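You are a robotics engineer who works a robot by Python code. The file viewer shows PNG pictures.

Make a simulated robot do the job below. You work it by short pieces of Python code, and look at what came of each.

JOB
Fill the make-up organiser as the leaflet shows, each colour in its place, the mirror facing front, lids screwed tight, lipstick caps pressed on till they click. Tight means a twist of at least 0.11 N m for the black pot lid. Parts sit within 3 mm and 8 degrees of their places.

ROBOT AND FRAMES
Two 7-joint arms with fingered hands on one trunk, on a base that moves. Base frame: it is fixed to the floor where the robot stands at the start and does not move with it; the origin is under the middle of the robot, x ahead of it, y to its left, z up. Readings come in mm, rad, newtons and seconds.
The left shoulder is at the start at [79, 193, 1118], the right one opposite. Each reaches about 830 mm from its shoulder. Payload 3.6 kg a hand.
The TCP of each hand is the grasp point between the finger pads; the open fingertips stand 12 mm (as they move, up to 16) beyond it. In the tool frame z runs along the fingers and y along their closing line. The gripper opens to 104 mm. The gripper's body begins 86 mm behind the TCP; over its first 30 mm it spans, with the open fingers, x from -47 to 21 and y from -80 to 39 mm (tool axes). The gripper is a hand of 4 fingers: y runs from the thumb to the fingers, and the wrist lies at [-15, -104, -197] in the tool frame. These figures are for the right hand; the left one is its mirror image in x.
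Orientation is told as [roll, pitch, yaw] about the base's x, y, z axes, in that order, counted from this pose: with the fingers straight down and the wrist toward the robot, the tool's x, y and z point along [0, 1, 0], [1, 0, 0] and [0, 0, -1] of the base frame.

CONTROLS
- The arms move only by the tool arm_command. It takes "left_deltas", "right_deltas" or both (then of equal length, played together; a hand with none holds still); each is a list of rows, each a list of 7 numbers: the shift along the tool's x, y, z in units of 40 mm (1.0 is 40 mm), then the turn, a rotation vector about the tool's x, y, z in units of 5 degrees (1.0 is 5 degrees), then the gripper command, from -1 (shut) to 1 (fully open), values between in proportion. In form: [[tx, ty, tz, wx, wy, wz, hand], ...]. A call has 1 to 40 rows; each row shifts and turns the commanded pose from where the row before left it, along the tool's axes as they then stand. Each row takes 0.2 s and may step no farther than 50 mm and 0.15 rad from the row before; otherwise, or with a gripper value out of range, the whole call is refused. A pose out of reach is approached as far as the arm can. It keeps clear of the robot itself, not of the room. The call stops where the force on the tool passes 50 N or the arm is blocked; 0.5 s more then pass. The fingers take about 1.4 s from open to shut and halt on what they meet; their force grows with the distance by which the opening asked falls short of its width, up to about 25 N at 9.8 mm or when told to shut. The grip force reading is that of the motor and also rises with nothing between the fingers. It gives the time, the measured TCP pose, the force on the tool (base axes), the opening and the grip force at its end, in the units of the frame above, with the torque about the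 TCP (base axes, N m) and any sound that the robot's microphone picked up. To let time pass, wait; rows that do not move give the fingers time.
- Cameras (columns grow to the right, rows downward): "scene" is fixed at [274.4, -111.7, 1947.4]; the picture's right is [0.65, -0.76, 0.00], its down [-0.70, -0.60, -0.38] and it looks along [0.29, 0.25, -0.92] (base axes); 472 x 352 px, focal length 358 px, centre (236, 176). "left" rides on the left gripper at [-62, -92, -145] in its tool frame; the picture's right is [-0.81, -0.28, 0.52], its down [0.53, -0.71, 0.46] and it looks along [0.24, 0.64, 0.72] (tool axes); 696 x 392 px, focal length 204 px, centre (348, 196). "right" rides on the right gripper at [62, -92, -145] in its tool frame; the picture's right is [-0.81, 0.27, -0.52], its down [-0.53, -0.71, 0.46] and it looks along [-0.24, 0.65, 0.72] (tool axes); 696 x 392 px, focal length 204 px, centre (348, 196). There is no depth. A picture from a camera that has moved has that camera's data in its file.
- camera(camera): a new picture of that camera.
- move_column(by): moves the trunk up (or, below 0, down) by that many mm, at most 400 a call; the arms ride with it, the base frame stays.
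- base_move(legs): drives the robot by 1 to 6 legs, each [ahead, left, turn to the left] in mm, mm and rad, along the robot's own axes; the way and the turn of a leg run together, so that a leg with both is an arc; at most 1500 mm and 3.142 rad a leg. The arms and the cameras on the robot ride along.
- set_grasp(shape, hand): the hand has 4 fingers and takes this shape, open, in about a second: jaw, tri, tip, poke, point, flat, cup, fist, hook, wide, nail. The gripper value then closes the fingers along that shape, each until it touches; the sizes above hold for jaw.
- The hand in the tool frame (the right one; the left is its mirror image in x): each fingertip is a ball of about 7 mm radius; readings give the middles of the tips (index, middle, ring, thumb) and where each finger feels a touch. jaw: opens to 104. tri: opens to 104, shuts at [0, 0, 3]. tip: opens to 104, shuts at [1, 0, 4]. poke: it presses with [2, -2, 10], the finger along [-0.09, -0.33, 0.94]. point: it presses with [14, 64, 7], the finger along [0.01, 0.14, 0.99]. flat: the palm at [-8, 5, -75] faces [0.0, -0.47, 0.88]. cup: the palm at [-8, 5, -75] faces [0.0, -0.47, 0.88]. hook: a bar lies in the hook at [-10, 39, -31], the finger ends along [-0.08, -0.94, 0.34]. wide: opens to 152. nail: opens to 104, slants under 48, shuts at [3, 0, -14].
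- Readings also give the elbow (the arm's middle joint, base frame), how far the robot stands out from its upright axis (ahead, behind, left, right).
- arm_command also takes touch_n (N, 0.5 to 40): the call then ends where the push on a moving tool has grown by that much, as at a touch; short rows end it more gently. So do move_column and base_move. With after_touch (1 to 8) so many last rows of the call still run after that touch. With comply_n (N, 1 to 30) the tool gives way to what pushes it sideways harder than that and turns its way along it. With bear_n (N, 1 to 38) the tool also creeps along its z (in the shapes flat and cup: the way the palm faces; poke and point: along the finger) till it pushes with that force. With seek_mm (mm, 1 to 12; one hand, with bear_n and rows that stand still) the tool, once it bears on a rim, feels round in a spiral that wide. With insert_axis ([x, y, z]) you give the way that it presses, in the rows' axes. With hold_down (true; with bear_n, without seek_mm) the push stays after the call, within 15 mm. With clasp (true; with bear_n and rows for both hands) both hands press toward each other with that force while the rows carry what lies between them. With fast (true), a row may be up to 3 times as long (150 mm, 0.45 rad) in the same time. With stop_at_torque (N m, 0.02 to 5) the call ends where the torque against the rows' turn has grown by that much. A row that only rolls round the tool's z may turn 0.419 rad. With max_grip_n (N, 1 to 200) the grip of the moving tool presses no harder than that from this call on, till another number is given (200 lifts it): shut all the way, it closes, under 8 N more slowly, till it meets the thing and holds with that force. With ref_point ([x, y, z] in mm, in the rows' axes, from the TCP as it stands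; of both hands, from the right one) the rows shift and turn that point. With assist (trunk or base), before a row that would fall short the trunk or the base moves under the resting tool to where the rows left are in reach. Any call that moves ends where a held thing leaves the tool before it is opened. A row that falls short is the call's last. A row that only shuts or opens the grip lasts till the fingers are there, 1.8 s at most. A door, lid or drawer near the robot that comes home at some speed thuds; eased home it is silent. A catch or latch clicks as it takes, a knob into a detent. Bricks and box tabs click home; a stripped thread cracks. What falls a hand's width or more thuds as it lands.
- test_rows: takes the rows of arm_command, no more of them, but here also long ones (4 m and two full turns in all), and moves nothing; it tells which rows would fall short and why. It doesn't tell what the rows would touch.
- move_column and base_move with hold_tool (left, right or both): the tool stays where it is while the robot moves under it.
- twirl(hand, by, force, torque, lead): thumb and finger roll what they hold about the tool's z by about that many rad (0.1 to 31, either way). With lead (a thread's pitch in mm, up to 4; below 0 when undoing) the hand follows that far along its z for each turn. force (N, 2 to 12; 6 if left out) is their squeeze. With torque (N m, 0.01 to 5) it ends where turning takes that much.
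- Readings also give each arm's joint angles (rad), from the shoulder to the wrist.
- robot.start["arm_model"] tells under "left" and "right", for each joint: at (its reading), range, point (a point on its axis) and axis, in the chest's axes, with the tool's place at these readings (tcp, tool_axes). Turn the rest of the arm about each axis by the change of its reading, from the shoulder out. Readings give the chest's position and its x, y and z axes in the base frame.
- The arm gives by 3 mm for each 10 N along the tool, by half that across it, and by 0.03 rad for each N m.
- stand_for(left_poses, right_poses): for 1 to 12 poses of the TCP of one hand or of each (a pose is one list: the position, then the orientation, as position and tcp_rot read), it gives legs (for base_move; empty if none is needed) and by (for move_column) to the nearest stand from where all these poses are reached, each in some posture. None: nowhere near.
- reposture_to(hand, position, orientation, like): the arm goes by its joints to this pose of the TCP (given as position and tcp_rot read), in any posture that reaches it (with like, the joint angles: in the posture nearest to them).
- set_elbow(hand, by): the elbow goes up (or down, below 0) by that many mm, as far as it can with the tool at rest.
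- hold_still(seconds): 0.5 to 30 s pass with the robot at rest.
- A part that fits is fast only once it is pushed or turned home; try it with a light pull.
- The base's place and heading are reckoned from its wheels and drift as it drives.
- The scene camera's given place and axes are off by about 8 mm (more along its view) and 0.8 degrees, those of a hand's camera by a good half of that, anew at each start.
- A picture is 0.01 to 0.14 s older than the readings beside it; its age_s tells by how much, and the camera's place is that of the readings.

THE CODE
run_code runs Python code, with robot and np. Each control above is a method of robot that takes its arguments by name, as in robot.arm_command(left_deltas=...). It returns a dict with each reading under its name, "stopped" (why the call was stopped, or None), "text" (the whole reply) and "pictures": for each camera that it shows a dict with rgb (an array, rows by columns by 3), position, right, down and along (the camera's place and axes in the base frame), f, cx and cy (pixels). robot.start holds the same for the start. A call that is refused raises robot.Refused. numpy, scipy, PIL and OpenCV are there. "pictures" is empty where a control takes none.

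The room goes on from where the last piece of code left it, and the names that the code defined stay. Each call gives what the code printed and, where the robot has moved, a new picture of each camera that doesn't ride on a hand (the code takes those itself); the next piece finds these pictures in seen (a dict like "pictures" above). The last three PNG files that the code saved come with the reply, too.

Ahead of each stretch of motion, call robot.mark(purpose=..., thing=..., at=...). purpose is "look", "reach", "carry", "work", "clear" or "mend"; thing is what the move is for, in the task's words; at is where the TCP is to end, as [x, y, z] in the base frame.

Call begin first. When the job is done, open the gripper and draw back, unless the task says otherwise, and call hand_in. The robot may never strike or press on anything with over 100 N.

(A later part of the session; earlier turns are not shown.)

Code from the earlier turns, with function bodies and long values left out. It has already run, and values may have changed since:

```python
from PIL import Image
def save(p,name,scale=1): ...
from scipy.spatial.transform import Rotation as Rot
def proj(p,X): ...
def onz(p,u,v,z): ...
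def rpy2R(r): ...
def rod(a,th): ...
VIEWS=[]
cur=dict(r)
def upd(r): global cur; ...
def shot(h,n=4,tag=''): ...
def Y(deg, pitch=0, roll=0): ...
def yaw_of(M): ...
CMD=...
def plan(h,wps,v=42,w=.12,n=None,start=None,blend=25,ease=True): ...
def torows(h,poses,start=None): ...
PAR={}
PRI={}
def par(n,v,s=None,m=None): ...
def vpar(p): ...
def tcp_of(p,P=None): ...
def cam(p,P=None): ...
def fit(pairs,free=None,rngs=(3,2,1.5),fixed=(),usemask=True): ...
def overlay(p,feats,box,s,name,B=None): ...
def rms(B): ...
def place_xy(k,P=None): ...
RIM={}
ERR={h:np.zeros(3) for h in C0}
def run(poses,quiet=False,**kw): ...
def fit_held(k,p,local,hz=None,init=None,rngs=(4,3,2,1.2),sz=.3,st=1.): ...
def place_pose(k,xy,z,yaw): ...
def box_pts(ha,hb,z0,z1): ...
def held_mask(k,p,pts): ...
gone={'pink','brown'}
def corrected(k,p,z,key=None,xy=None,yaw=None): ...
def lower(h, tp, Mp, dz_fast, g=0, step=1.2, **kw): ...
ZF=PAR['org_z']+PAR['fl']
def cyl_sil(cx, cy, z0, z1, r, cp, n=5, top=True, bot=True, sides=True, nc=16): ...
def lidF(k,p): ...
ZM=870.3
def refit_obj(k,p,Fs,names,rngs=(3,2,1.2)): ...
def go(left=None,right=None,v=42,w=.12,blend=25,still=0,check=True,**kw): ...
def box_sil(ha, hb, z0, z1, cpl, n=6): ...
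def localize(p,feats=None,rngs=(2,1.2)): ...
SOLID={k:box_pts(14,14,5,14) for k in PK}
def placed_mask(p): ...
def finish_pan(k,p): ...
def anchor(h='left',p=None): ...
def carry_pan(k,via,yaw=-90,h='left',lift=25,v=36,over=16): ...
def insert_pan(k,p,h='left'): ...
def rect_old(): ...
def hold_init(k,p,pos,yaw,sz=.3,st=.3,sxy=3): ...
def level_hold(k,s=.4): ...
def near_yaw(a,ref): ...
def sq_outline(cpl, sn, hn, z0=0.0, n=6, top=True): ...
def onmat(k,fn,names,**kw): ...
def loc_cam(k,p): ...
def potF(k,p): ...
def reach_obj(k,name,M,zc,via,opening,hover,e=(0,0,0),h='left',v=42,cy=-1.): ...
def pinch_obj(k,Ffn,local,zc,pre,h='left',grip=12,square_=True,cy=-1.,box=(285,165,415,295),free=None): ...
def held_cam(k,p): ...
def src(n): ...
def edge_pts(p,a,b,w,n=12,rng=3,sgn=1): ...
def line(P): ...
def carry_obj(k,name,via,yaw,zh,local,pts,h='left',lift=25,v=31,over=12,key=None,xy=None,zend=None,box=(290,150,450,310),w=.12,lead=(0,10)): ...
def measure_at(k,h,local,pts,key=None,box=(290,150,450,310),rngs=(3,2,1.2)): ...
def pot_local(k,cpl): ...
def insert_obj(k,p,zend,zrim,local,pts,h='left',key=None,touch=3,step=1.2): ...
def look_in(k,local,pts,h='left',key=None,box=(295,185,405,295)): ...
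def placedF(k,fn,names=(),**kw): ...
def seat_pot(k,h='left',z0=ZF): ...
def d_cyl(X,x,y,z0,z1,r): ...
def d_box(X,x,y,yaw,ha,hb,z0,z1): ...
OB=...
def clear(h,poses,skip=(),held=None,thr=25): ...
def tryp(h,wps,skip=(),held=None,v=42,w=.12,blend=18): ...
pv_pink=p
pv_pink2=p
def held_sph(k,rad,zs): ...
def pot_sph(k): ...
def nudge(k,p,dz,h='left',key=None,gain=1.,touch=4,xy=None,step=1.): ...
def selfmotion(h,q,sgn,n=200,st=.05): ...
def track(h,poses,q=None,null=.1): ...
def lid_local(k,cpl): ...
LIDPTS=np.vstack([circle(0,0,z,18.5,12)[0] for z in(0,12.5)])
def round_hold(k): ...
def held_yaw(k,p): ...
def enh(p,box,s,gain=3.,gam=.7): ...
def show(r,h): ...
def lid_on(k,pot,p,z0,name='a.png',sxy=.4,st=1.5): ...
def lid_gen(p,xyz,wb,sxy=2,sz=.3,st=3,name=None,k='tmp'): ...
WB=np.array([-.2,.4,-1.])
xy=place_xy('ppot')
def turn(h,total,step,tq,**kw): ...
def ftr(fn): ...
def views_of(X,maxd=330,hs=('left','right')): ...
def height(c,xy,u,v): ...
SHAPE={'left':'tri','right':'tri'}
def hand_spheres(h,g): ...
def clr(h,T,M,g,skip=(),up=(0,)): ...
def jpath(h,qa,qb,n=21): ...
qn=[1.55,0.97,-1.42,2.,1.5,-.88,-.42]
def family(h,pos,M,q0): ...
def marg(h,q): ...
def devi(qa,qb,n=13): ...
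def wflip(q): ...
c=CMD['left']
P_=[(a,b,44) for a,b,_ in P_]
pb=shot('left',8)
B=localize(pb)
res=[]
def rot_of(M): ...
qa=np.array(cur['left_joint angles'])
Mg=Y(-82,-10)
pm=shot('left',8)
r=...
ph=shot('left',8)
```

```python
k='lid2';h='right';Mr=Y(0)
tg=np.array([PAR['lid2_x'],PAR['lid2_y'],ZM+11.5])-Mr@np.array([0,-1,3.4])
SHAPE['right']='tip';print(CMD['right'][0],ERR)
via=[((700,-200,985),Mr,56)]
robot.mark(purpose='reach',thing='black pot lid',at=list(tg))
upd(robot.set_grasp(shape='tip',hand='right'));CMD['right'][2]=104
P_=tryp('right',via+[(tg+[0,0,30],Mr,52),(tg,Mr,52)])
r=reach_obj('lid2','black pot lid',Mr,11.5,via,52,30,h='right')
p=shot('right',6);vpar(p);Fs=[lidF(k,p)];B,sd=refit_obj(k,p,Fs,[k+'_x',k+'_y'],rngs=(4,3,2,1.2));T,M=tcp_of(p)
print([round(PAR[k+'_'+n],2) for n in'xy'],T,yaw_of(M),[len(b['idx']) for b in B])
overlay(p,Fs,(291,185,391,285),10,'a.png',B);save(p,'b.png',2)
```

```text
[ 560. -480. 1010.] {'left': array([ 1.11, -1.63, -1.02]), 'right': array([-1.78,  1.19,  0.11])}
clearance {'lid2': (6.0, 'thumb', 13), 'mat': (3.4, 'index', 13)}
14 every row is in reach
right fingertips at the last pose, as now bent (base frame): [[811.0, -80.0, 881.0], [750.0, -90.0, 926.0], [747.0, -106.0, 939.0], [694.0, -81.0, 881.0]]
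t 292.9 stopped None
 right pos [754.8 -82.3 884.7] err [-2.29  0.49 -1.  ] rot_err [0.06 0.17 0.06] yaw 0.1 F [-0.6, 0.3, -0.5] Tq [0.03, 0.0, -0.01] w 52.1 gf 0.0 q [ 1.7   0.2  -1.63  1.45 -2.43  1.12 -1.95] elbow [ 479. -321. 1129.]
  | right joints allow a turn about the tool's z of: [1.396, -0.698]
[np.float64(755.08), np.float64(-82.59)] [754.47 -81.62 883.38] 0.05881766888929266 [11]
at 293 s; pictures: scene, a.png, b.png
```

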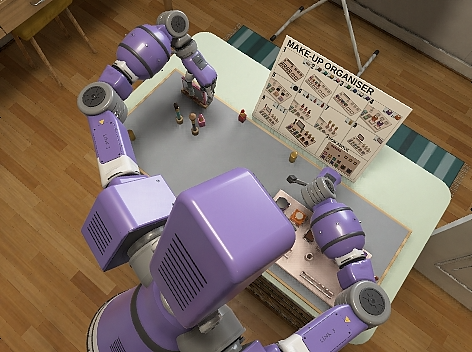

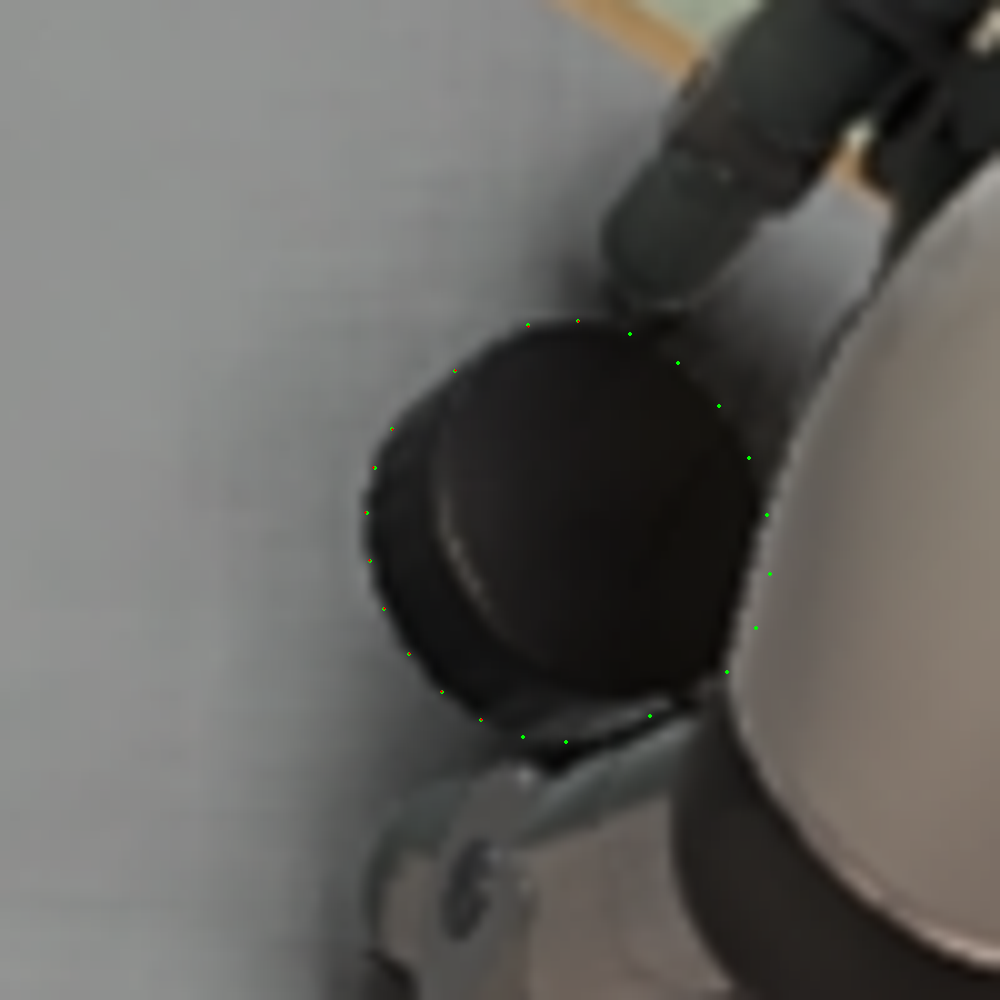

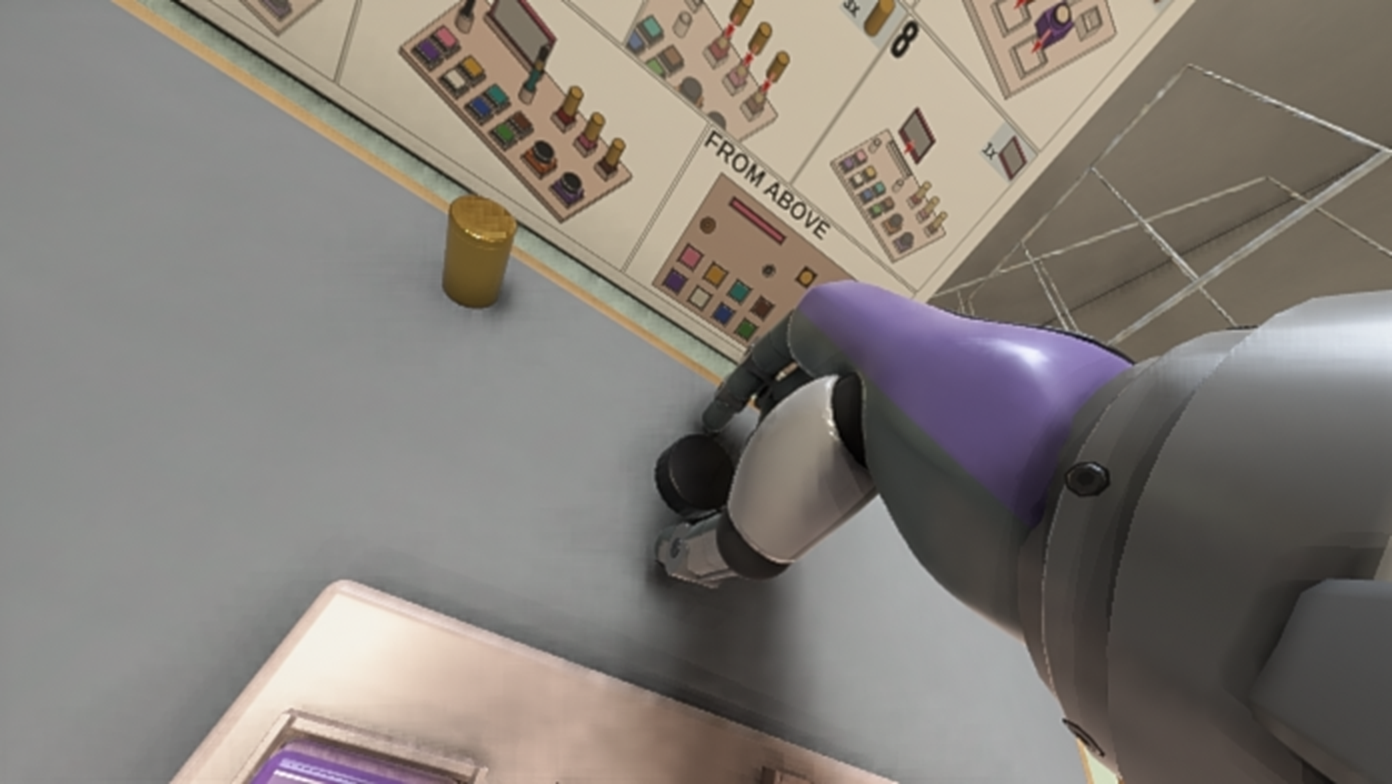

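```python
def pinch2(k,p,local,zc,pre,h,grip,round_=True,cy=-1.,cx=0.,box=None,sz=.4,z0=None,dyaw=0):
    T,M=tcp_of(p);d=np.array([PAR[k+'_x'],PAR[k+'_y'],ZM+zc])-(T+M@np.array([cx,cy,3.4]));print('correction',d)
    assert np.linalg.norm(d)<7
    c=CMD[h];q=c[0]+d;Mq=rod([0,0,1],np.radians(dyaw))@c[1];fix=np.linalg.norm(d)>1 or abs(dyaw)>1
    r=run({h:[(q,Mq,pre),(q,Mq,0)] if fix else [(c[0],c[1],0)]},max_grip_n=grip)
    p=shot(h,6);vpar(p);gone.add(k);OB.pop(k,None);print(cur[h+'_fingertips']);yw=yaw_of(tcp_of(p)[1])
    hold_init(k,p,(PAR[k+'_x'],PAR[k+'_y'],ZM if z0 is None else z0),yw if round_ else near_yaw(PAR[k+'_a'],yw),sz=sz)
    if round_: PRI[k+'_ha']=(PAR[k+'_ha'],.01)
    Fs,B=fit_held(k,p,local(k,held_cam(k,p)));level_hold(k)
    overlay(p,Fs,box or ((295,175,405,285) if h=='left' else (291,175,401,285)),9,'a.png',B);return p
p=pinch2('lid2',p,lid_local,8.9,44,'right',14)
```

```text
correction [ 1.62 -0.97 -0.79]
t 294.6 stopped None
 right pos [754.3 -81.9 883.3] err [-4.42  1.87 -1.61] rot_err [0.06 0.06 0.17] yaw 0.2 F [-0.2, 0.3, -0.2] Tq [0.02, 0.01, 0.02] w 31.3 gf 14.1 q [ 1.7   0.21 -1.63  1.45 -2.43  1.12 -1.95] elbow [ 473. -325. 1130.]
  | right_touch: [[-0.1, 16.9, 3.8], -, -, [-0.3, -18.6, 2.9]]
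  | right joints allow a turn about the tool's z of: [1.396, -0.698]
[[0.2, 22.5, 3.9], [-8.8, -4.0, -52.1], [-25.1, -6.7, -59.5], [-0.1, -23.0, 3.2]]
lid2 in hand: x -0.56(0.16) y -1.48(0.28) z 12.09(0.39) a 0.00(0.01) rx -0.06(0.30) ry -0.04(0.30) n 15 res 0.09
at 295 s; pictures: scene, a.png
```

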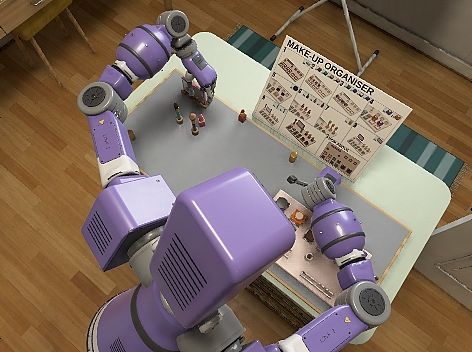

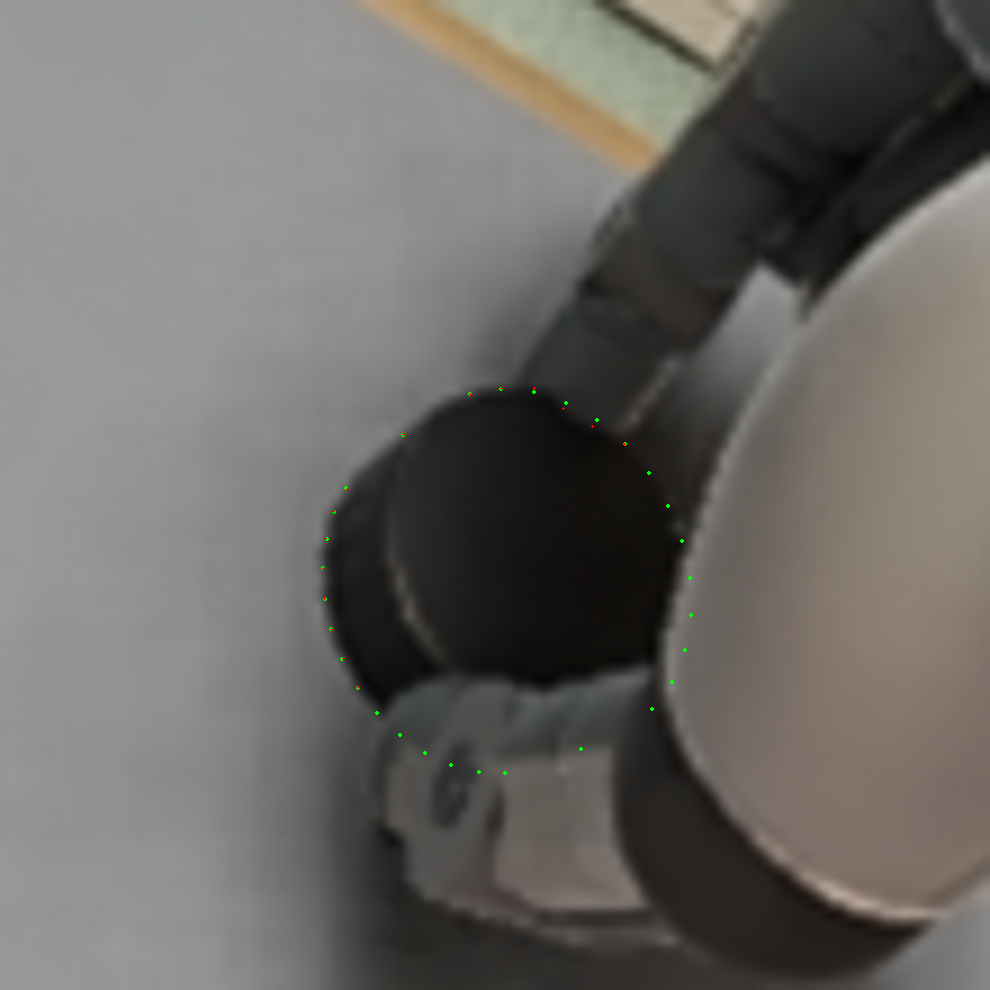

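```python
EP={'left':np.array([0,-1.2,-1.2]),'right':np.array([-2,1.2,-1.])}
def carry2(k,name,via,yaw,zh,local,pts,h,key,lift=25,v=31,over=12,zend=ZF,box=None,w=.12,lead=(0,10),held=None,skip=(),dry=False,xy=None):
    tp,Mp=place_pose(k,place_xy(key) if xy is None else xy,zh,yaw);c=CMD[h][0];t0=tp-[0,0,zh-zend];tp=tp-EP[h]
    wp=([(c+[0,0,lift],None,0)] if lift else [])+via+[(tp+[lead[0],lead[1],over],Mp,0),(tp,Mp,0)]
    if held is not None: tryp(h,wp,skip,held,v=v,w=w,blend=14)
    if dry: return tp,Mp
    robot.mark(purpose='carry',thing=name,at=list(t0))
    r=go(**{h:wp},blend=14,v=v,still=1,w=w)
    if r['stopped']: return None
    return measure_at(k,h,local,pts,key,box or((290,150,450,310) if h=='left' else (246,150,406,310)))
p=carry2('lid2','black pot lid',[((715,-86,938),Y(5),0)],8,922,lid_local,LIDPTS,'right','opot',lift=35,zend=908,lead=(12,0),held=(np.array([[0,0,6.]]),np.array([6.]),31))
```

```text
clearance {'mat': (5.5, 'held', 0), 'opot': (8.1, 'held', 7)}
8 every row is in reach
right fingertips at the last pose, as now bent (base frame): [[649.0, -87.0, 929.0], [625.0, -100.0, 985.0], [624.0, -116.0, 993.0], [605.0, -94.0, 930.0]]
t 296.6 stopped None
 right pos [626.7 -90.4 935. ] err [-4.14  1.23 -0.09] rot_err [ 0.03 -0.11  0.02] yaw 8.0 F [0.4, -0.5, -0.1] Tq [-0.01, 0.01, 0.04] w 30.5 gf 13.8 q [ 1.76  0.47 -1.64  2.09 -2.46  1.33 -1.82] elbow [ 442. -396. 1152.]
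  | right_touch: [[-0.4, 17.8, 3.8], -, -, [0.0, -17.7, 2.7]]
  | right joints allow a turn about the tool's z of: [5.236, -0.873]
{116: (168, 0.1)}
lid2 in hand: x -0.80(0.18) y -2.06(0.31) z 11.96(0.39) a 0.00(0.01) rx -0.14(0.39) ry -0.09(0.40) n 13 res 0.26
off from place [-1.97 -0.1 ]  z 922.9  yaw off 5.89 tilt [-0.32  0.07]
[-0.09, 0.17, 0.59, -0.67, -1.7, -0.16] [[0.2, 22.5, 3.9], [-9.2, -2.3, -59.3], [-24.3, -4.4, -64.9], [-0.1, -23.0, 3.2]]
at 297 s; pictures: scene, a.png
```

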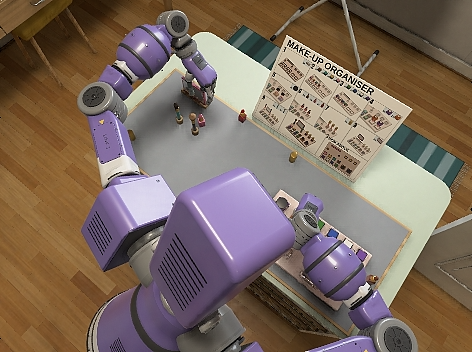

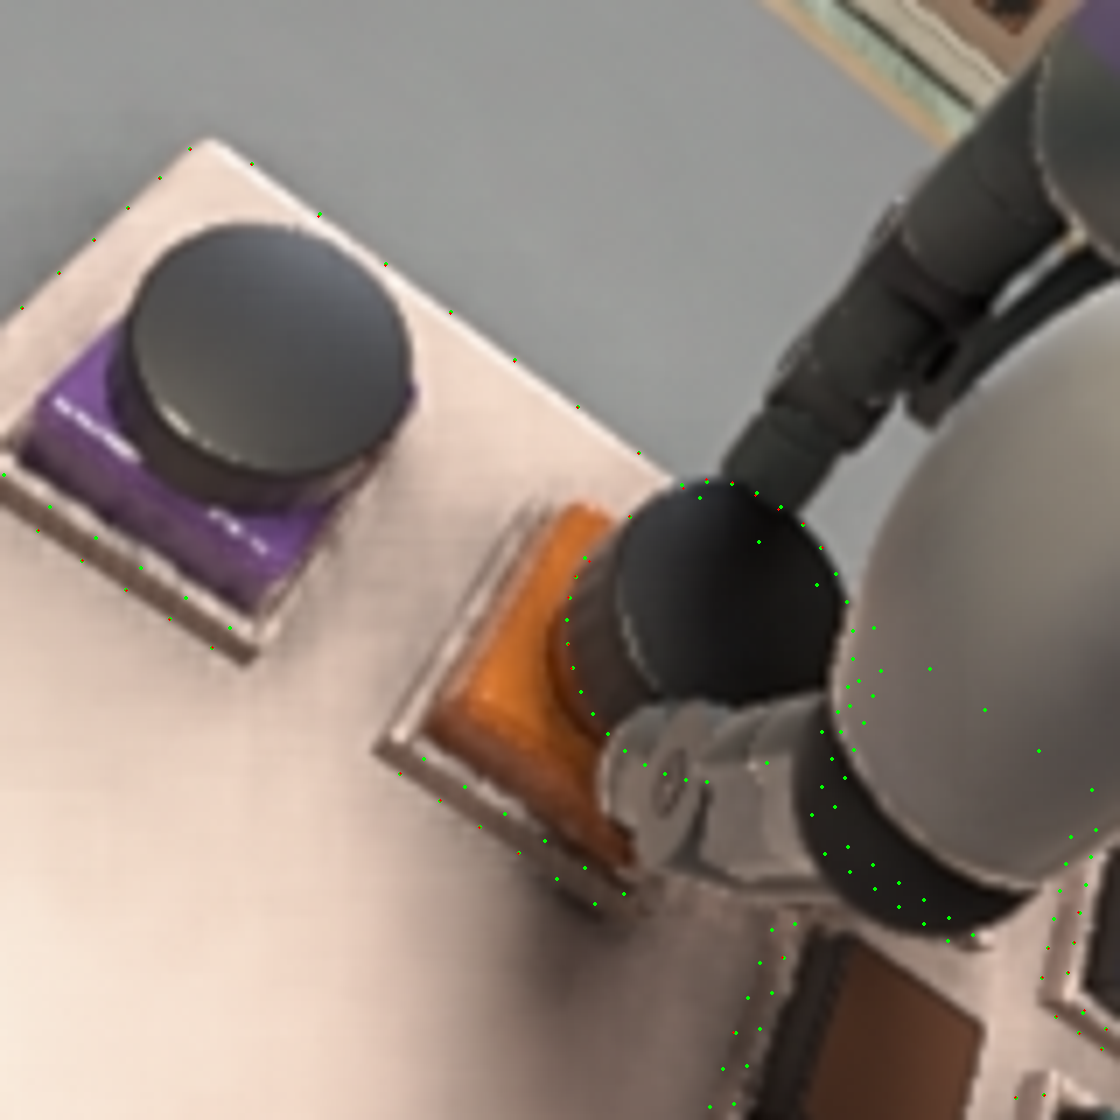

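```python
PAR['lid2_hy']=-1.75;PAR['lid2_hx']=-.65
tp,Mp=corrected(k,p,908.5,key='opot',yaw=held_yaw(k,p))
r=lower('right',tp,Mp,916.5-908.5,g=0,step=1.1,touch_n=3.5)
p=look_in('lid2',lid_local,LIDPTS,h='right',key='opot',box=(291,185,401,295))
```

```text
t 298.5 stopped stopped in row 7 (right hand): the force on the tool changed by as much as was asked; the commanded pose now lies on the row's line, as far along as the tool got
 right pos [627.8 -90.7 926.6] err [-4.79  1.04 -0.25] rot_err [-0.02  0.2   0.02] yaw 8.0 F [-1.6, 0.7, 0.6] Tq [0.01, -0.02, 0.01] w 30.5 gf 13.5 q [ 1.74  0.46 -1.65  2.07 -2.46  1.32 -1.82] elbow [ 441. -393. 1150.]
  | right_touch: [[-0.2, 16.7, 4.1], -, -, [-0.4, -18.4, 3.3]]
  | right joints allow a turn about the tool's z of: [5.236, -0.873]
  | stopped in row 7 (right hand): the force on the tool changed by as much as was asked; the commanded pose now lies on the row's line, as far along as the tool got
{117: (173, 0.1)}
lid2 in hand: x -0.82(0.17) y -2.06(0.28) z 12.00(0.38) a 0.00(0.01) rx -0.11(0.39) ry -0.10(0.40) n 17 res 0.09
off from place [-1.28  0.16]  z 914.1  yaw off 5.90 tilt [0.5  0.01]
at 298 s; pictures: scene, a.png
```

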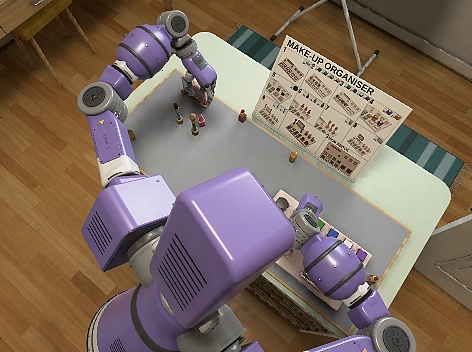

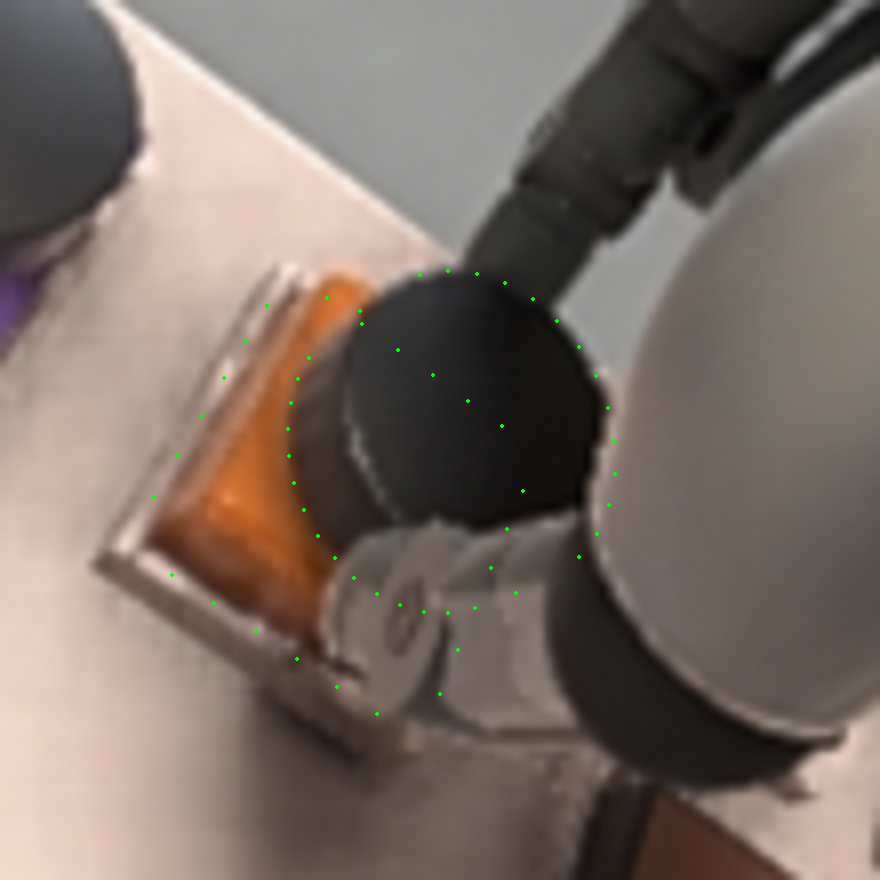

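```python
robot.mark(purpose='work',thing='black pot lid',at=list(CMD['right'][0]-[0,0,6]))
c=CMD['right'];q=c[0]+[1.4,-.15,0]
r=run({'right':[(q,c[1],0)]*5},bear_n=3.5)
p=look_in('lid2',lid_local,LIDPTS,h='right',key='opot',box=(291,185,401,295))
```

```text
t 299.6 stopped None
 right pos [629.1 -91.  926.5] err [-4.89  0.89 -0.35] rot_err [0.09 0.28 0.13] yaw 8.1 F [-2.5, 0.5, 3.4] Tq [0.01, 0.05, -0.02] w 30.2 gf 14.1 q [ 1.74  0.46 -1.65  2.06 -2.45  1.31 -1.83] elbow [ 444. -398. 1150.]
  | left_mean force: [-0.08, 0.15, -0.06]
  | right_mean force: [-2.71, 0.27, 3.56]
  | right_touch: [[0.3, 15.7, 4.1], -, -, [-0.1, -19.3, 3.6]]
  | right joints allow a turn about the tool's z of: [5.236, -0.873]
{118: (173, 0.11)}
lid2 in hand: x -0.68(0.17) y -2.61(0.28) z 11.94(0.38) a 0.00(0.01) rx -0.15(0.39) ry -0.11(0.40) n 16 res 0.14
off from place [-1.07 -0.13]  z 914.0  yaw off 5.98 tilt [0.56 0.01]
at 300 s; pictures: scene, a.png
```

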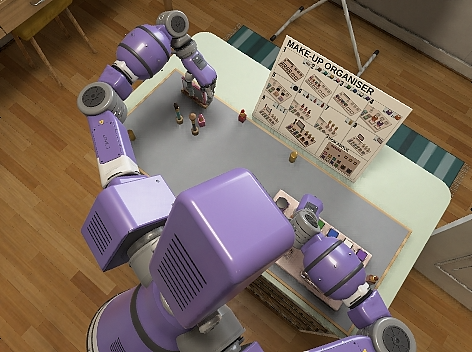

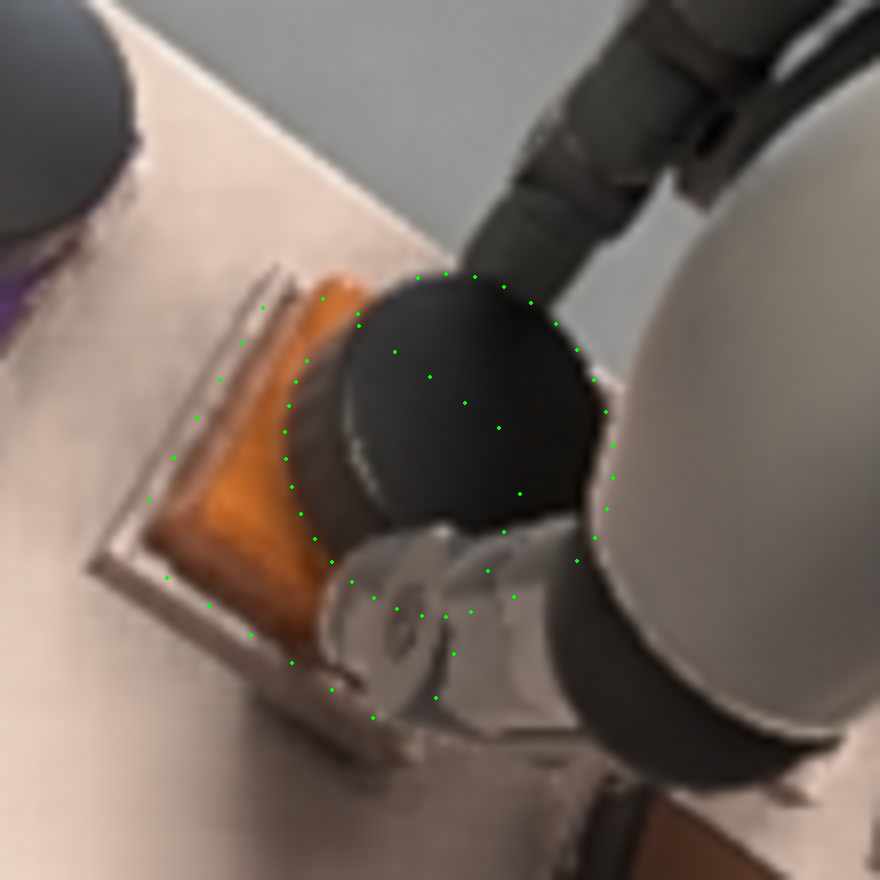

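```python
c=CMD['right'];q=c[0]+[-1.3,.1,0]
r=run({'right':[(q,c[1],40),(q-[0,0,.6],c[1],40)]})
p=shot('right',8);vpar(p);p['xmask']=held_mask(k,p,LIDPTS)|placed_mask(p);B=localize(p);rms(B);xy=place_xy('opot');WO=np.array([-1.,0,.3])
a=lid_gen(p,np.r_[xy,912.5],WO,sz=2,sxy=.4);T,M=tcp_of(p);print(T,M.T@(np.r_[xy,912.5]-T))
b=lid_gen(p,np.r_[place_xy('ppot'),908],WB,sz=2,sxy=.4)
Image.fromarray(np.hstack([a,b])).save('a.png')
```

```text
t 300.5 stopped None
 right pos [628.5 -91.  924.2] err [-4.19  0.79 -2.05] rot_err [-0.02  0.26  0.02] yaw 8.0 F [0.2, -0.3, -0.6] Tq [0.01, 0.04, 0.0] w 35.3 gf 0.0 q [ 1.74  0.46 -1.65  2.06 -2.46  1.31 -1.83] elbow [ 443. -391. 1150.]
  | right joints allow a turn about the tool's z of: [5.236, -0.873]
{119: (174, 0.11)}
119 off [-0.15 -0.23  0.81] lean world [-2.38  2.02] tool [ 2.33 -2.07] sd 1.0 0.7
[628.82 -90.53 923.95] [-0.47 -1.32 11.46]
119 off [-0.52 -0.07  1.18] lean world [-3.9  -0.48] tool [ 0.06 -3.93] sd 0.9 0.6
at 300 s; pictures: scene, a.png
```

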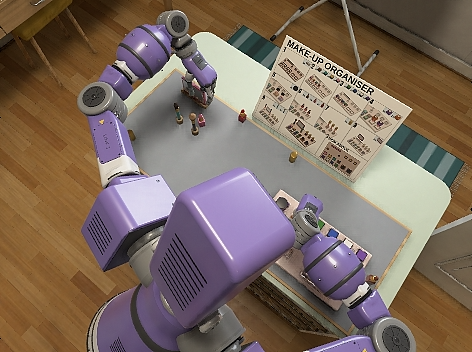

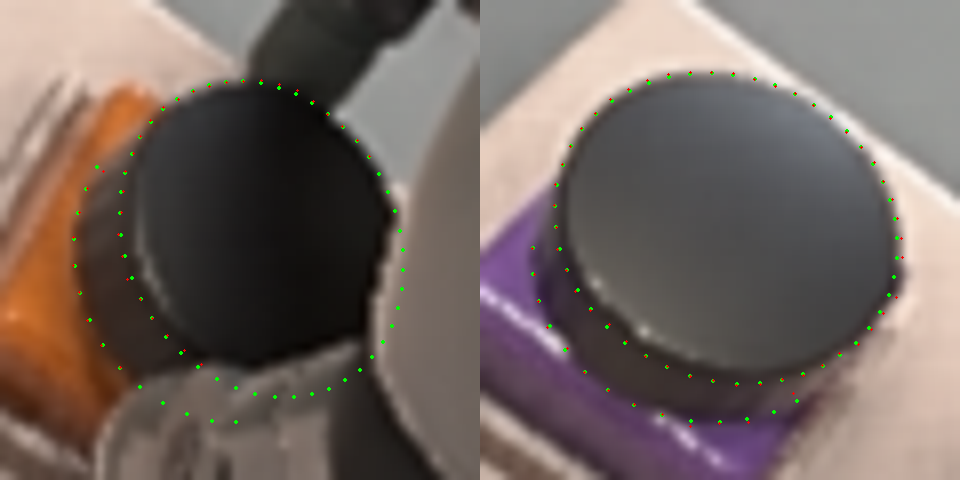

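```python
r=upd(robot.twirl(hand='right',by=10.4,force=9,lead=2.2))
show(r,'right');print(r['stopped'])
p=shot('right',8);vpar(p);p['xmask']=held_mask(k,p,LIDPTS)|placed_mask(p);B=localize(p);rms(B);print([round(float(PAR[f"v{p['id']}_{a}{k_}"]),2) for a in'tr' for k_ in range(3)])
a=lid_gen(p,np.r_[xy,909],WO,sz=2,sxy=.4);T,M=tcp_of(p);print(T,M.T@(np.r_[xy,908]-T))
b=lid_gen(p,np.r_[place_xy('ppot'),908],WB,sz=2,sxy=.4)
overlay(p,[RIM['opot']],(246,170,406,300),7,'a.png')
```

```text
t: 338.4
right_position: [628.9, -91.6, 920.3]
right_tcp_rot: [0.002, 0.01, 0.143]
right_wrist_force: [0.1, -0.5, 0.2]
right_mean force: [-0.52, -0.31, 0.02]
right_torque: [-0.01, -0.01, -0.03]
right_grip_width: 32.9
right_grasp_force: 0.0
right_shape: tip
right_fingertips: [[8.9, 25.5, 4.5], [-8.1, -4.2, -50.5], [-24.7, -5.8, -58.6], [-8.6, -25.5, 4.4]]
right_joint angles: [1.735, 0.468, -1.655, 2.063, -2.468, 1.304, -1.826]
right_elbow: [443.3, -395.2, 1146.9]
fingers rolled: 10.437
strokes: 18
None
{120: (164, 0.12)}
[-0.26, 0.67, 0.71, 0.56, -0.16, -0.06]
120 off [-0.13  0.   -0.54] lean world [-2.41  2.4 ] tool [ 2.72 -2.05] sd 0.9 0.7
[628.59 -91.   921.01] [-0.04 -1.02 13.02]
120 off [-0.62 -0.13  1.21] lean world [-3.57 -0.23] tool [ 0.28 -3.56] sd 0.9 0.6
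at 339 s; pictures: scene, a.png
```

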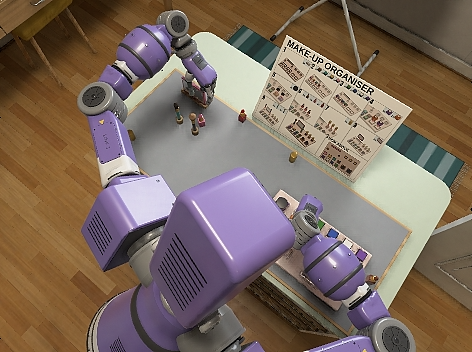

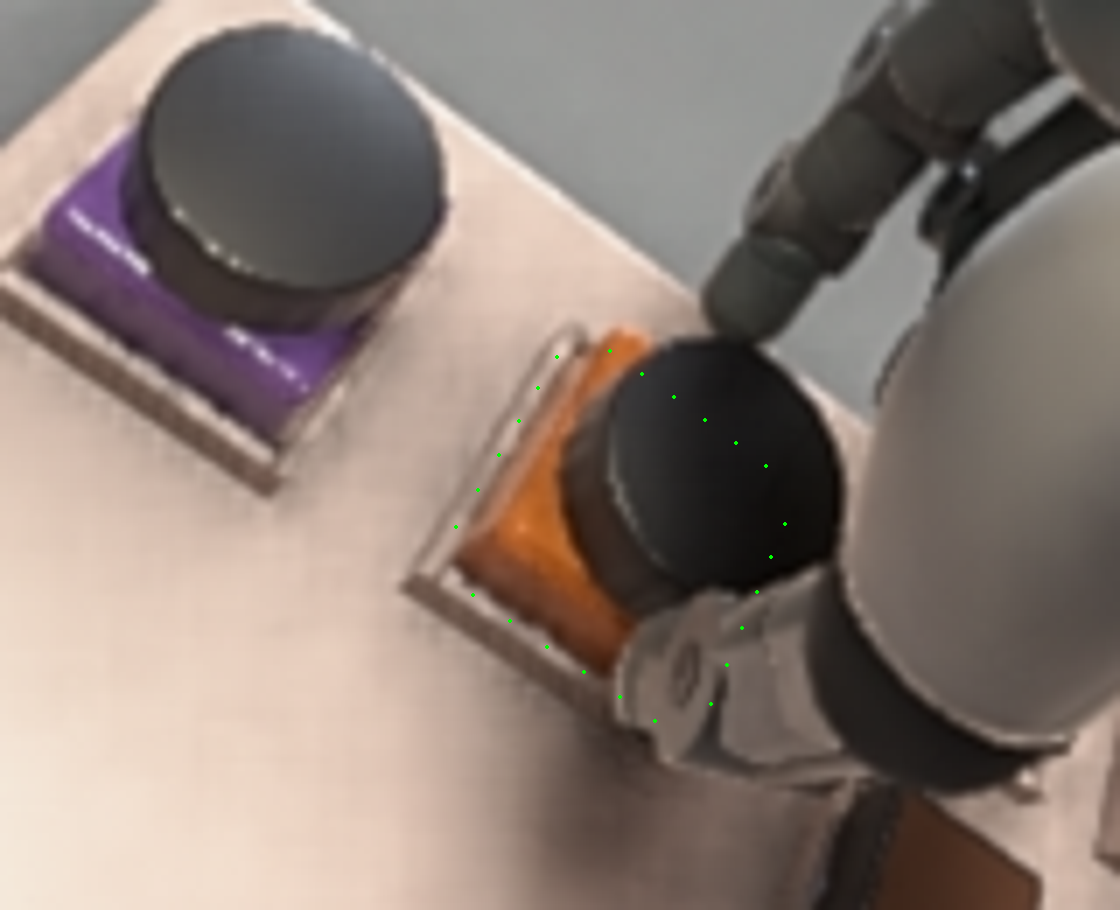

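```python
CMD['right']=[np.array(cur['right_position'],float),Y(8),33];c=CMD['right'];q=c[0]-[0,0,.9]
r=run({'right':[(q,c[1],40),(q,c[1],0)]},max_grip_n=15)
r=turn('right',.54,.018,.15)
```

```text
t 340.1 stopped None
 right pos [628.9 -90.5 919.7] err [0.  1.1 0.3] rot_err [0.03 0.58 0.19] yaw 8.2 F [-0.5, 0.3, -0.8] Tq [-0.02, 0.04, -0.02] w 27.0 gf 15.4 q [ 1.73  0.47 -1.66  2.06 -2.47  1.3  -1.83] elbow [ 443. -395. 1147.]
  | right_touch: [[0.3, 16.9, 3.0], -, -, [-0.2, -18.2, 2.4]]
  | right joints allow a turn about the tool's z of: [5.236, -0.873]
turned -7.5 deg
t: 343.1
right_position: [628.9, -90.4, 920.2]
right_tcp_rot: [0.005, 0.015, 0.012]
right_wrist_force: [-1.2, -0.8, 0.1]
right_torque: [0.01, 0.05, 0.14]
right_grip_width: 27.0
right_grasp_force: 14.8
right_shape: tip
right_fingertips: [[0.2, 21.5, 3.6], [-8.3, -2.8, -58.1], [-25.4, -3.6, -65.6], [-1.0, -23.4, 3.5]]
right_touch: [[0.0, 17.0, 2.7], -, -, [-1.6, -17.4, 3.1]]
right_joint angles: [1.717, 0.429, -1.644, 2.058, -2.491, 1.412, -1.702]
right_elbow: [443.5, -384.1, 1142.5]
right joints allow a turn about the tool's z of: [5.061, -0.873]
stopped in row 9 (right hand): the torque grew by the amount asked; the commanded pose is now the measured one
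at 343 s; pictures: scene
```

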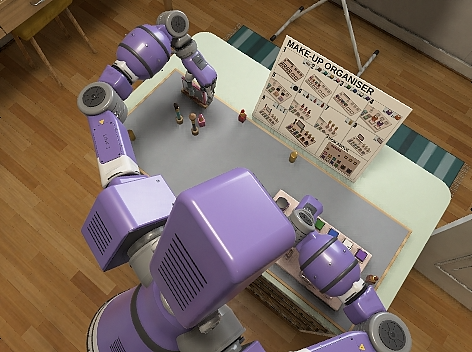

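```python
CMD['right'][0]=np.array(cur['right_position'],float)
r=turn('right',.024,.008,.05)
```

```text
turned -1.4 deg
t: 344.0
right_position: [628.3, -91.8, 920.5]
right_tcp_rot: [0.005, 0.014, -0.013]
right_wrist_force: [-0.2, -0.7, 0.2]
right_torque: [0.02, 0.01, 0.16]
right_grip_width: 27.0
right_grasp_force: 15.5
right_shape: tip
right_fingertips: [[0.2, 21.5, 3.6], [-8.3, -2.8, -58.1], [-25.4, -3.6, -65.6], [-1.0, -23.4, 3.5]]
right_touch: [[-0.3, 17.1, 2.9], -, -, [-0.3, -18.4, 2.0]]
right_joint angles: [1.716, 0.424, -1.641, 2.058, -2.494, 1.429, -1.681]
right_elbow: [448.7, -386.9, 1140.6]
right joints allow a turn about the tool's z of: [5.061, -0.873]
at 344 s; pictures: scene
```

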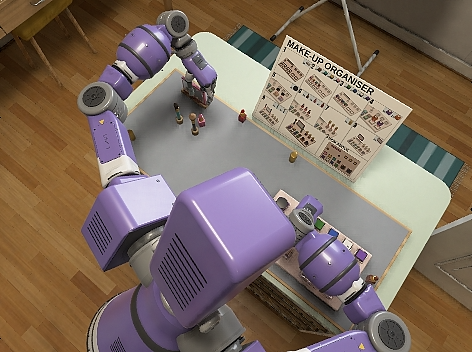

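```python
p=shot('right',8);vpar(p);p['xmask']=held_mask(k,p,LIDPTS)|placed_mask(p);B=localize(p);rms(B);print([round(float(PAR[f"v{p['id']}_{a}{k_}"]),2) for a in'tr' for k_ in range(3)])
if abs(PAR[f"v{p['id']}_r2"])<6:
    r=turn('right',.12,.01,.05)
    p=shot('right',8);vpar(p);p['xmask']=held_mask(k,p,LIDPTS)|placed_mask(p);B=localize(p);rms(B);print([round(float(PAR[f"v{p['id']}_{a}{k_}"]),2) for a in'tr' for k_ in range(3)])
```

```text
{121: (142, 0.12)}
[0.14, 0.42, 0.5, 0.19, -1.02, 1.57]
turned -6.4 deg
t: 346.6
right_position: [628.5, -91.5, 920.3]
right_tcp_rot: [0.003, 0.016, -0.124]
right_wrist_force: [0.2, -0.3, -0.4]
right_torque: [0.06, -0.01, 0.27]
right_grip_width: 27.3
right_grasp_force: 14.9
right_shape: tip
right_fingertips: [[0.2, 21.5, 3.6], [-8.3, -2.8, -58.1], [-25.4, -3.6, -65.6], [0.1, -22.9, 2.8]]
right_touch: [[-1.0, 16.6, 3.1], -, -, [-0.2, -18.3, 2.1]]
right_joint angles: [1.703, 0.386, -1.632, 2.044, -2.503, 1.522, -1.583]
right_elbow: [452.4, -374.2, 1135.8]
right joints allow a turn about the tool's z of: [4.887, -1.047]
{122: (134, 0.13)}
[-0.02, 0.29, 1.0, 0.04, -0.71, 2.65]
at 347 s; pictures: scene
```

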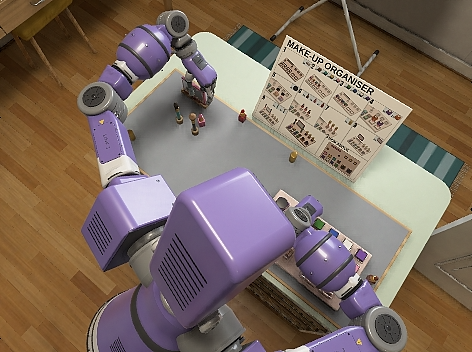

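```python
LCOL={'lpink':np.array([.8,-1.,.2]),'lbrown':np.array([.6,-.9,-.3]),'lred':np.array([1.,-.7,-.3])}
par('lp_s',10.1,.3);par('lp_h',30,.5);par('ln_r',8,.5);par('ln_h',45,1);par('lb_r',6,.5)
def lip_local(k,cpl,low=True,neck=True,top=True):
    X,Tn,O=box_sil(PAR['lp_s'],PAR['lp_s'],0.,PAR['lp_h'],cpl,12);s0,h0=PAR['lp_s'],PAR['lp_h']
    kp=np.ones(len(X),bool)
    # top edges hidden behind the neck are left out
    for i,x_ in enumerate(X):
        if x_[2]>h0-.01:
            d=(cpl-x_)[:2];t=np.clip(-(x_[:2]@d)/(d@d),0,1);kp[i]=top and np.linalg.norm(x_[:2]+t*d)>PAR['ln_r']+1
        if x_[2]<15 and not low: kp[i]=False
    X,Tn,O=X[kp],Tn[kp],O[kp];bev=np.where(np.abs(Tn[:,2])>.5,.25,.15)[:,None]
    out=[(lambda P:(X*np.array([P['lp_s']/s0,P['lp_s']/s0,P['lp_h']/h0])-O*bev,Tn,O),dict(w=LCOL[k],minc=3))]
    if neck: out.append((lambda P:cyl_sil(0,0,P['lp_h'],P['ln_h'],P['ln_r'],cpl,n=4,top=False,bot=True,nc=14),dict(w=np.array([.25,.75,-1.]),minc=3)))
    return out
def lipF(k,p,**kw): return [onmat(k,fn,['lp_s','lp_h','ln_r','ln_h'],**kw_) for fn,kw_ in lip_local(k,loc_cam(k,p),**kw)]
def sheet(pairs,X_,name,R_=40,s=6,B=None):
    ims=[]
    for v,Fs in pairs:
        uv=proj(cam(v),np.array(X_,float));ims.append(np.array(overlay(v,Fs,(int(uv[0]-R_),int(uv[1]-R_),int(uv[0]-R_)+2*R_,int(uv[1]-R_)+2*R_),s,None,B)))
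    Image.fromarray(np.hstack(ims)).save(name)
k='lpink';par(k+'_x',686.9,3);par(k+'_y',363.7,3);par(k+'_a',-33.6,10)
vs=[pv_pink,pv_pink2,ph];prs=[(v,lipF(k,v)) for v in vs]
B,sd=fit([(v,F) for v,Fs in prs[:2] for F in Fs],free=[k+'_x',k+'_y',k+'_a','lp_s','lp_h','ln_r'],rngs=(3,2,1.2),usemask=False);print({n:round(PAR[n],2) for n in sd})
sheet(prs[:1]+prs[2:],(686.9,363.7,900),'a.png',75,5,B)
k='lbrown';c=cam(VIEWS[73]);b1=onz(c,333+276/6,130+404/6,ZM);b2=onz(c,333+359/6,130+332/6,ZM);print(b1,b2,np.linalg.norm(b1-b2));e=(b2-b1)/np.linalg.norm(b2-b1);n_=np.array([-e[1],e[0],0]);ctr=(b1+b2)/2+n_*10*np.sign(n_@(b1-c['position']))
par(k+'_x',ctr[0],3);par(k+'_y',ctr[1],3);par(k+'_a',(np.degrees(np.arctan2(e[1],e[0]))+45)%90-45,10)
prs=[(VIEWS[i],lipF(k,VIEWS[i])) for i in(73,57,105)]
B,sd=fit([(v,F) for v,Fs in prs for F in Fs],free=[k+'_x',k+'_y',k+'_a'],rngs=(3,2,1.2),usemask=False);print({n:round(PAR[n],2) for n in sd})
sheet(prs,(PAR[k+'_x'],PAR[k+'_y'],900),'b.png',35,7,B)
```

```text
{'lpink_x': np.float64(687.06), 'lpink_y': np.float64(363.41), 'lpink_a': np.float64(-36.16), 'lp_s': np.float64(10.42), 'lp_h': np.float64(30.52), 'ln_r': np.float64(7.86)}
[ 626.96 -353.33  870.3 ] [ 607.92 -357.74  870.3 ] 19.541795803292246
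{'lbrown_x': np.float64(619.79), 'lbrown_y': np.float64(-365.49), 'lbrown_a': np.float64(12.97)}
at 347 s; pictures: a.png, b.png
```

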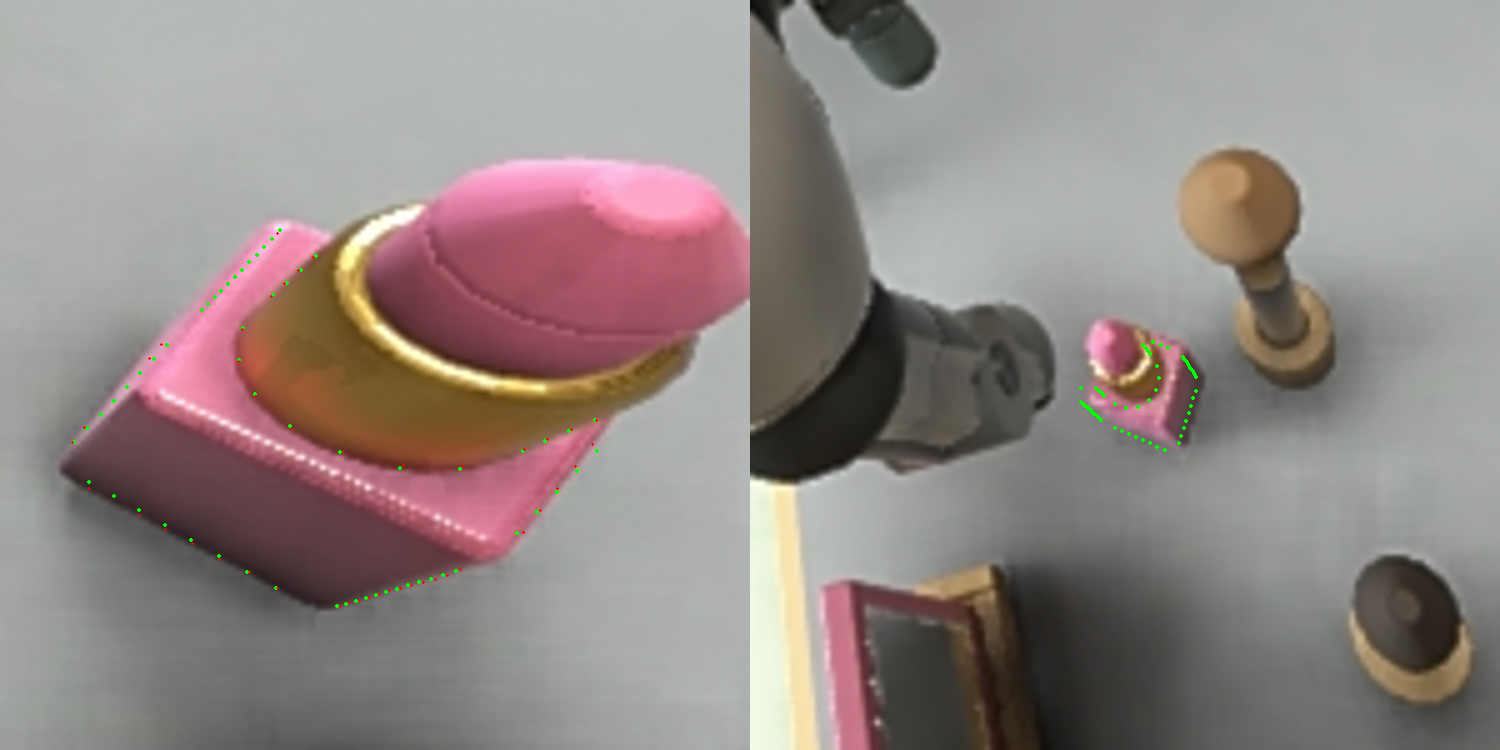

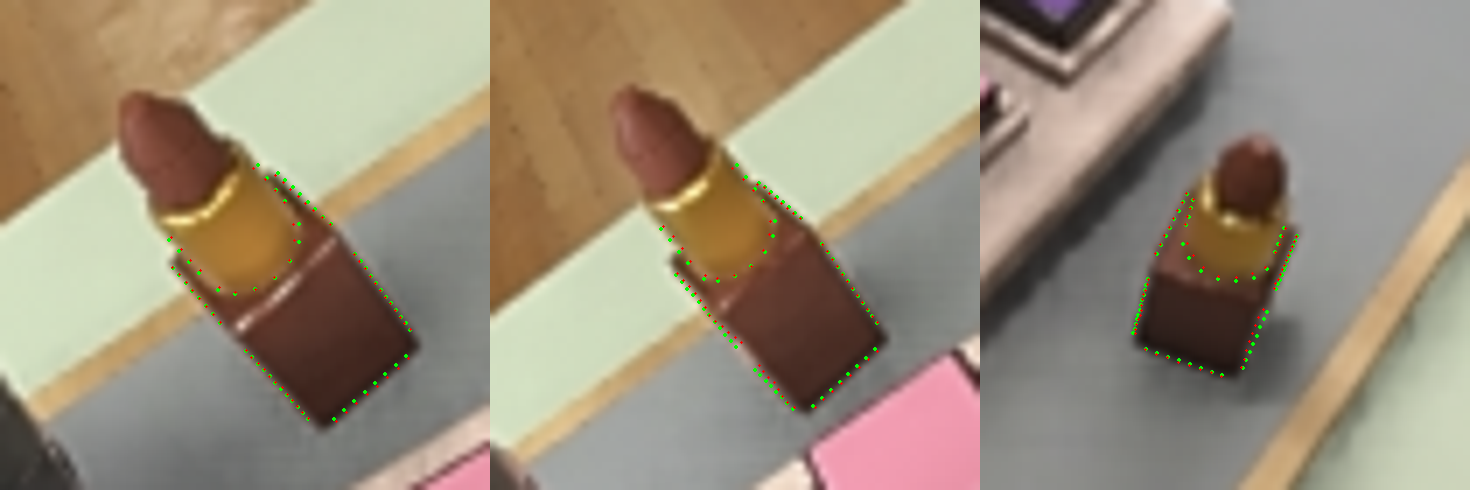

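```python
par('lp_s',10.15,.2);par('lp_h',30.3,.3);par('ln_r',7.9,.2)
OB['opot']=lambda X:d_box(X,*place_xy('opot'),2,19,19,ZM,920);SOLID['opot']=SOLID['ppot']
def lipOB(x_,y_,a_,z0): return lambda X:np.minimum(np.minimum(d_box(X,x_,y_,a_,10.2,10.2,z0,z0+30.3),d_cyl(X,x_,y_,z0,z0+45,8)),d_cyl(X,x_,y_,z0,z0+64,6.2))
OB['lbrown']=lipOB(619.8,-365.5,13,ZM);OB['lpink']=lipOB(687,363.5,-34,ZM)
CMD['right']=[np.array(cur['right_position'],float),rpy2R(cur['right_tcp_rot']),0];c=CMD['right']
robot.mark(purpose='clear',thing='black pot lid',at=[626,-130,985])
P_=[(c[0],c[1],44)]+[(a,b,44) for a,b,_ in plan('right',[(c[0]+[0,0,28],c[1],44),((626,-130,985),Y(0),44)],v=36,blend=10)]
r=run({'right':P_})
p=shot('right',8);vpar(p);p['xmask']=placed_mask(p);B=localize(p);rms(B);print([round(float(PAR[f"v{p['id']}_{a}{k_}"]),2) for a in'tr' for k_ in range(3)])
lid_gen(p,np.r_[place_xy('opot'),908],WO,sz=2,sxy=.4);lid_gen(p,np.r_[place_xy('ppot'),908],WB,sz=2,sxy=.4);overlay(p,[],(200,170,400,330),6,'b.png')
k='lbrown';Mr=Y(13);tg=np.array([PAR[k+'_x'],PAR[k+'_y'],ZM+39])-Mr@np.array([0,-1,3.4])
robot.mark(purpose='reach',thing='brown lipstick',at=list(tg))
upd(robot.set_grasp(shape='tri',hand='right'));CMD['right'][2]=104;SHAPE['right']='tri'
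via=[((622,-330,985),Mr,40)]
P_=tryp('right',via+[(tg+[0,0,48],Mr,36),(tg,Mr,36)])
```

```text
t 348.8 stopped None
 right pos [ 624.7 -130.4  986.4] err [-1.3 -0.4  1.4] rot_err [ 0.29 -0.17 -0.74] yaw -0.7 F [-1.2, -0.6, -0.1] Tq [-0.03, -0.01, 0.03] w 43.4 gf 0.1 q [ 1.82  0.56 -1.54  2.18 -2.34  1.47 -1.76] elbow [ 427. -420. 1175.]
  | right joints allow a turn about the tool's z of: [5.236, -0.873]
{123: (197, 0.08)}
[-0.14, 0.38, 0.56, -1.24, -1.4, 0.08]
123 off [-0.03  0.22  1.42] lean world [-3.96  2.42] tool [ 2.37 -4.  ] sd 1.1 0.9
123 off [-0.38 -0.01  1.57] lean world [-4.81 -2.01] tool [-2.07 -4.79] sd 1.1 0.8
clearance {'lbrown': (8.0, 'thumb', 8), 'org': (23.0, 'index', 8)}
9 every row is in reach
right fingertips at the last pose, as now bent (base frame): [[672.0, -344.0, 910.0], [677.0, -361.0, 909.0], [615.0, -390.0, 969.0], [558.0, -376.0, 911.0]]
at 350 s; pictures: scene, b.png
```

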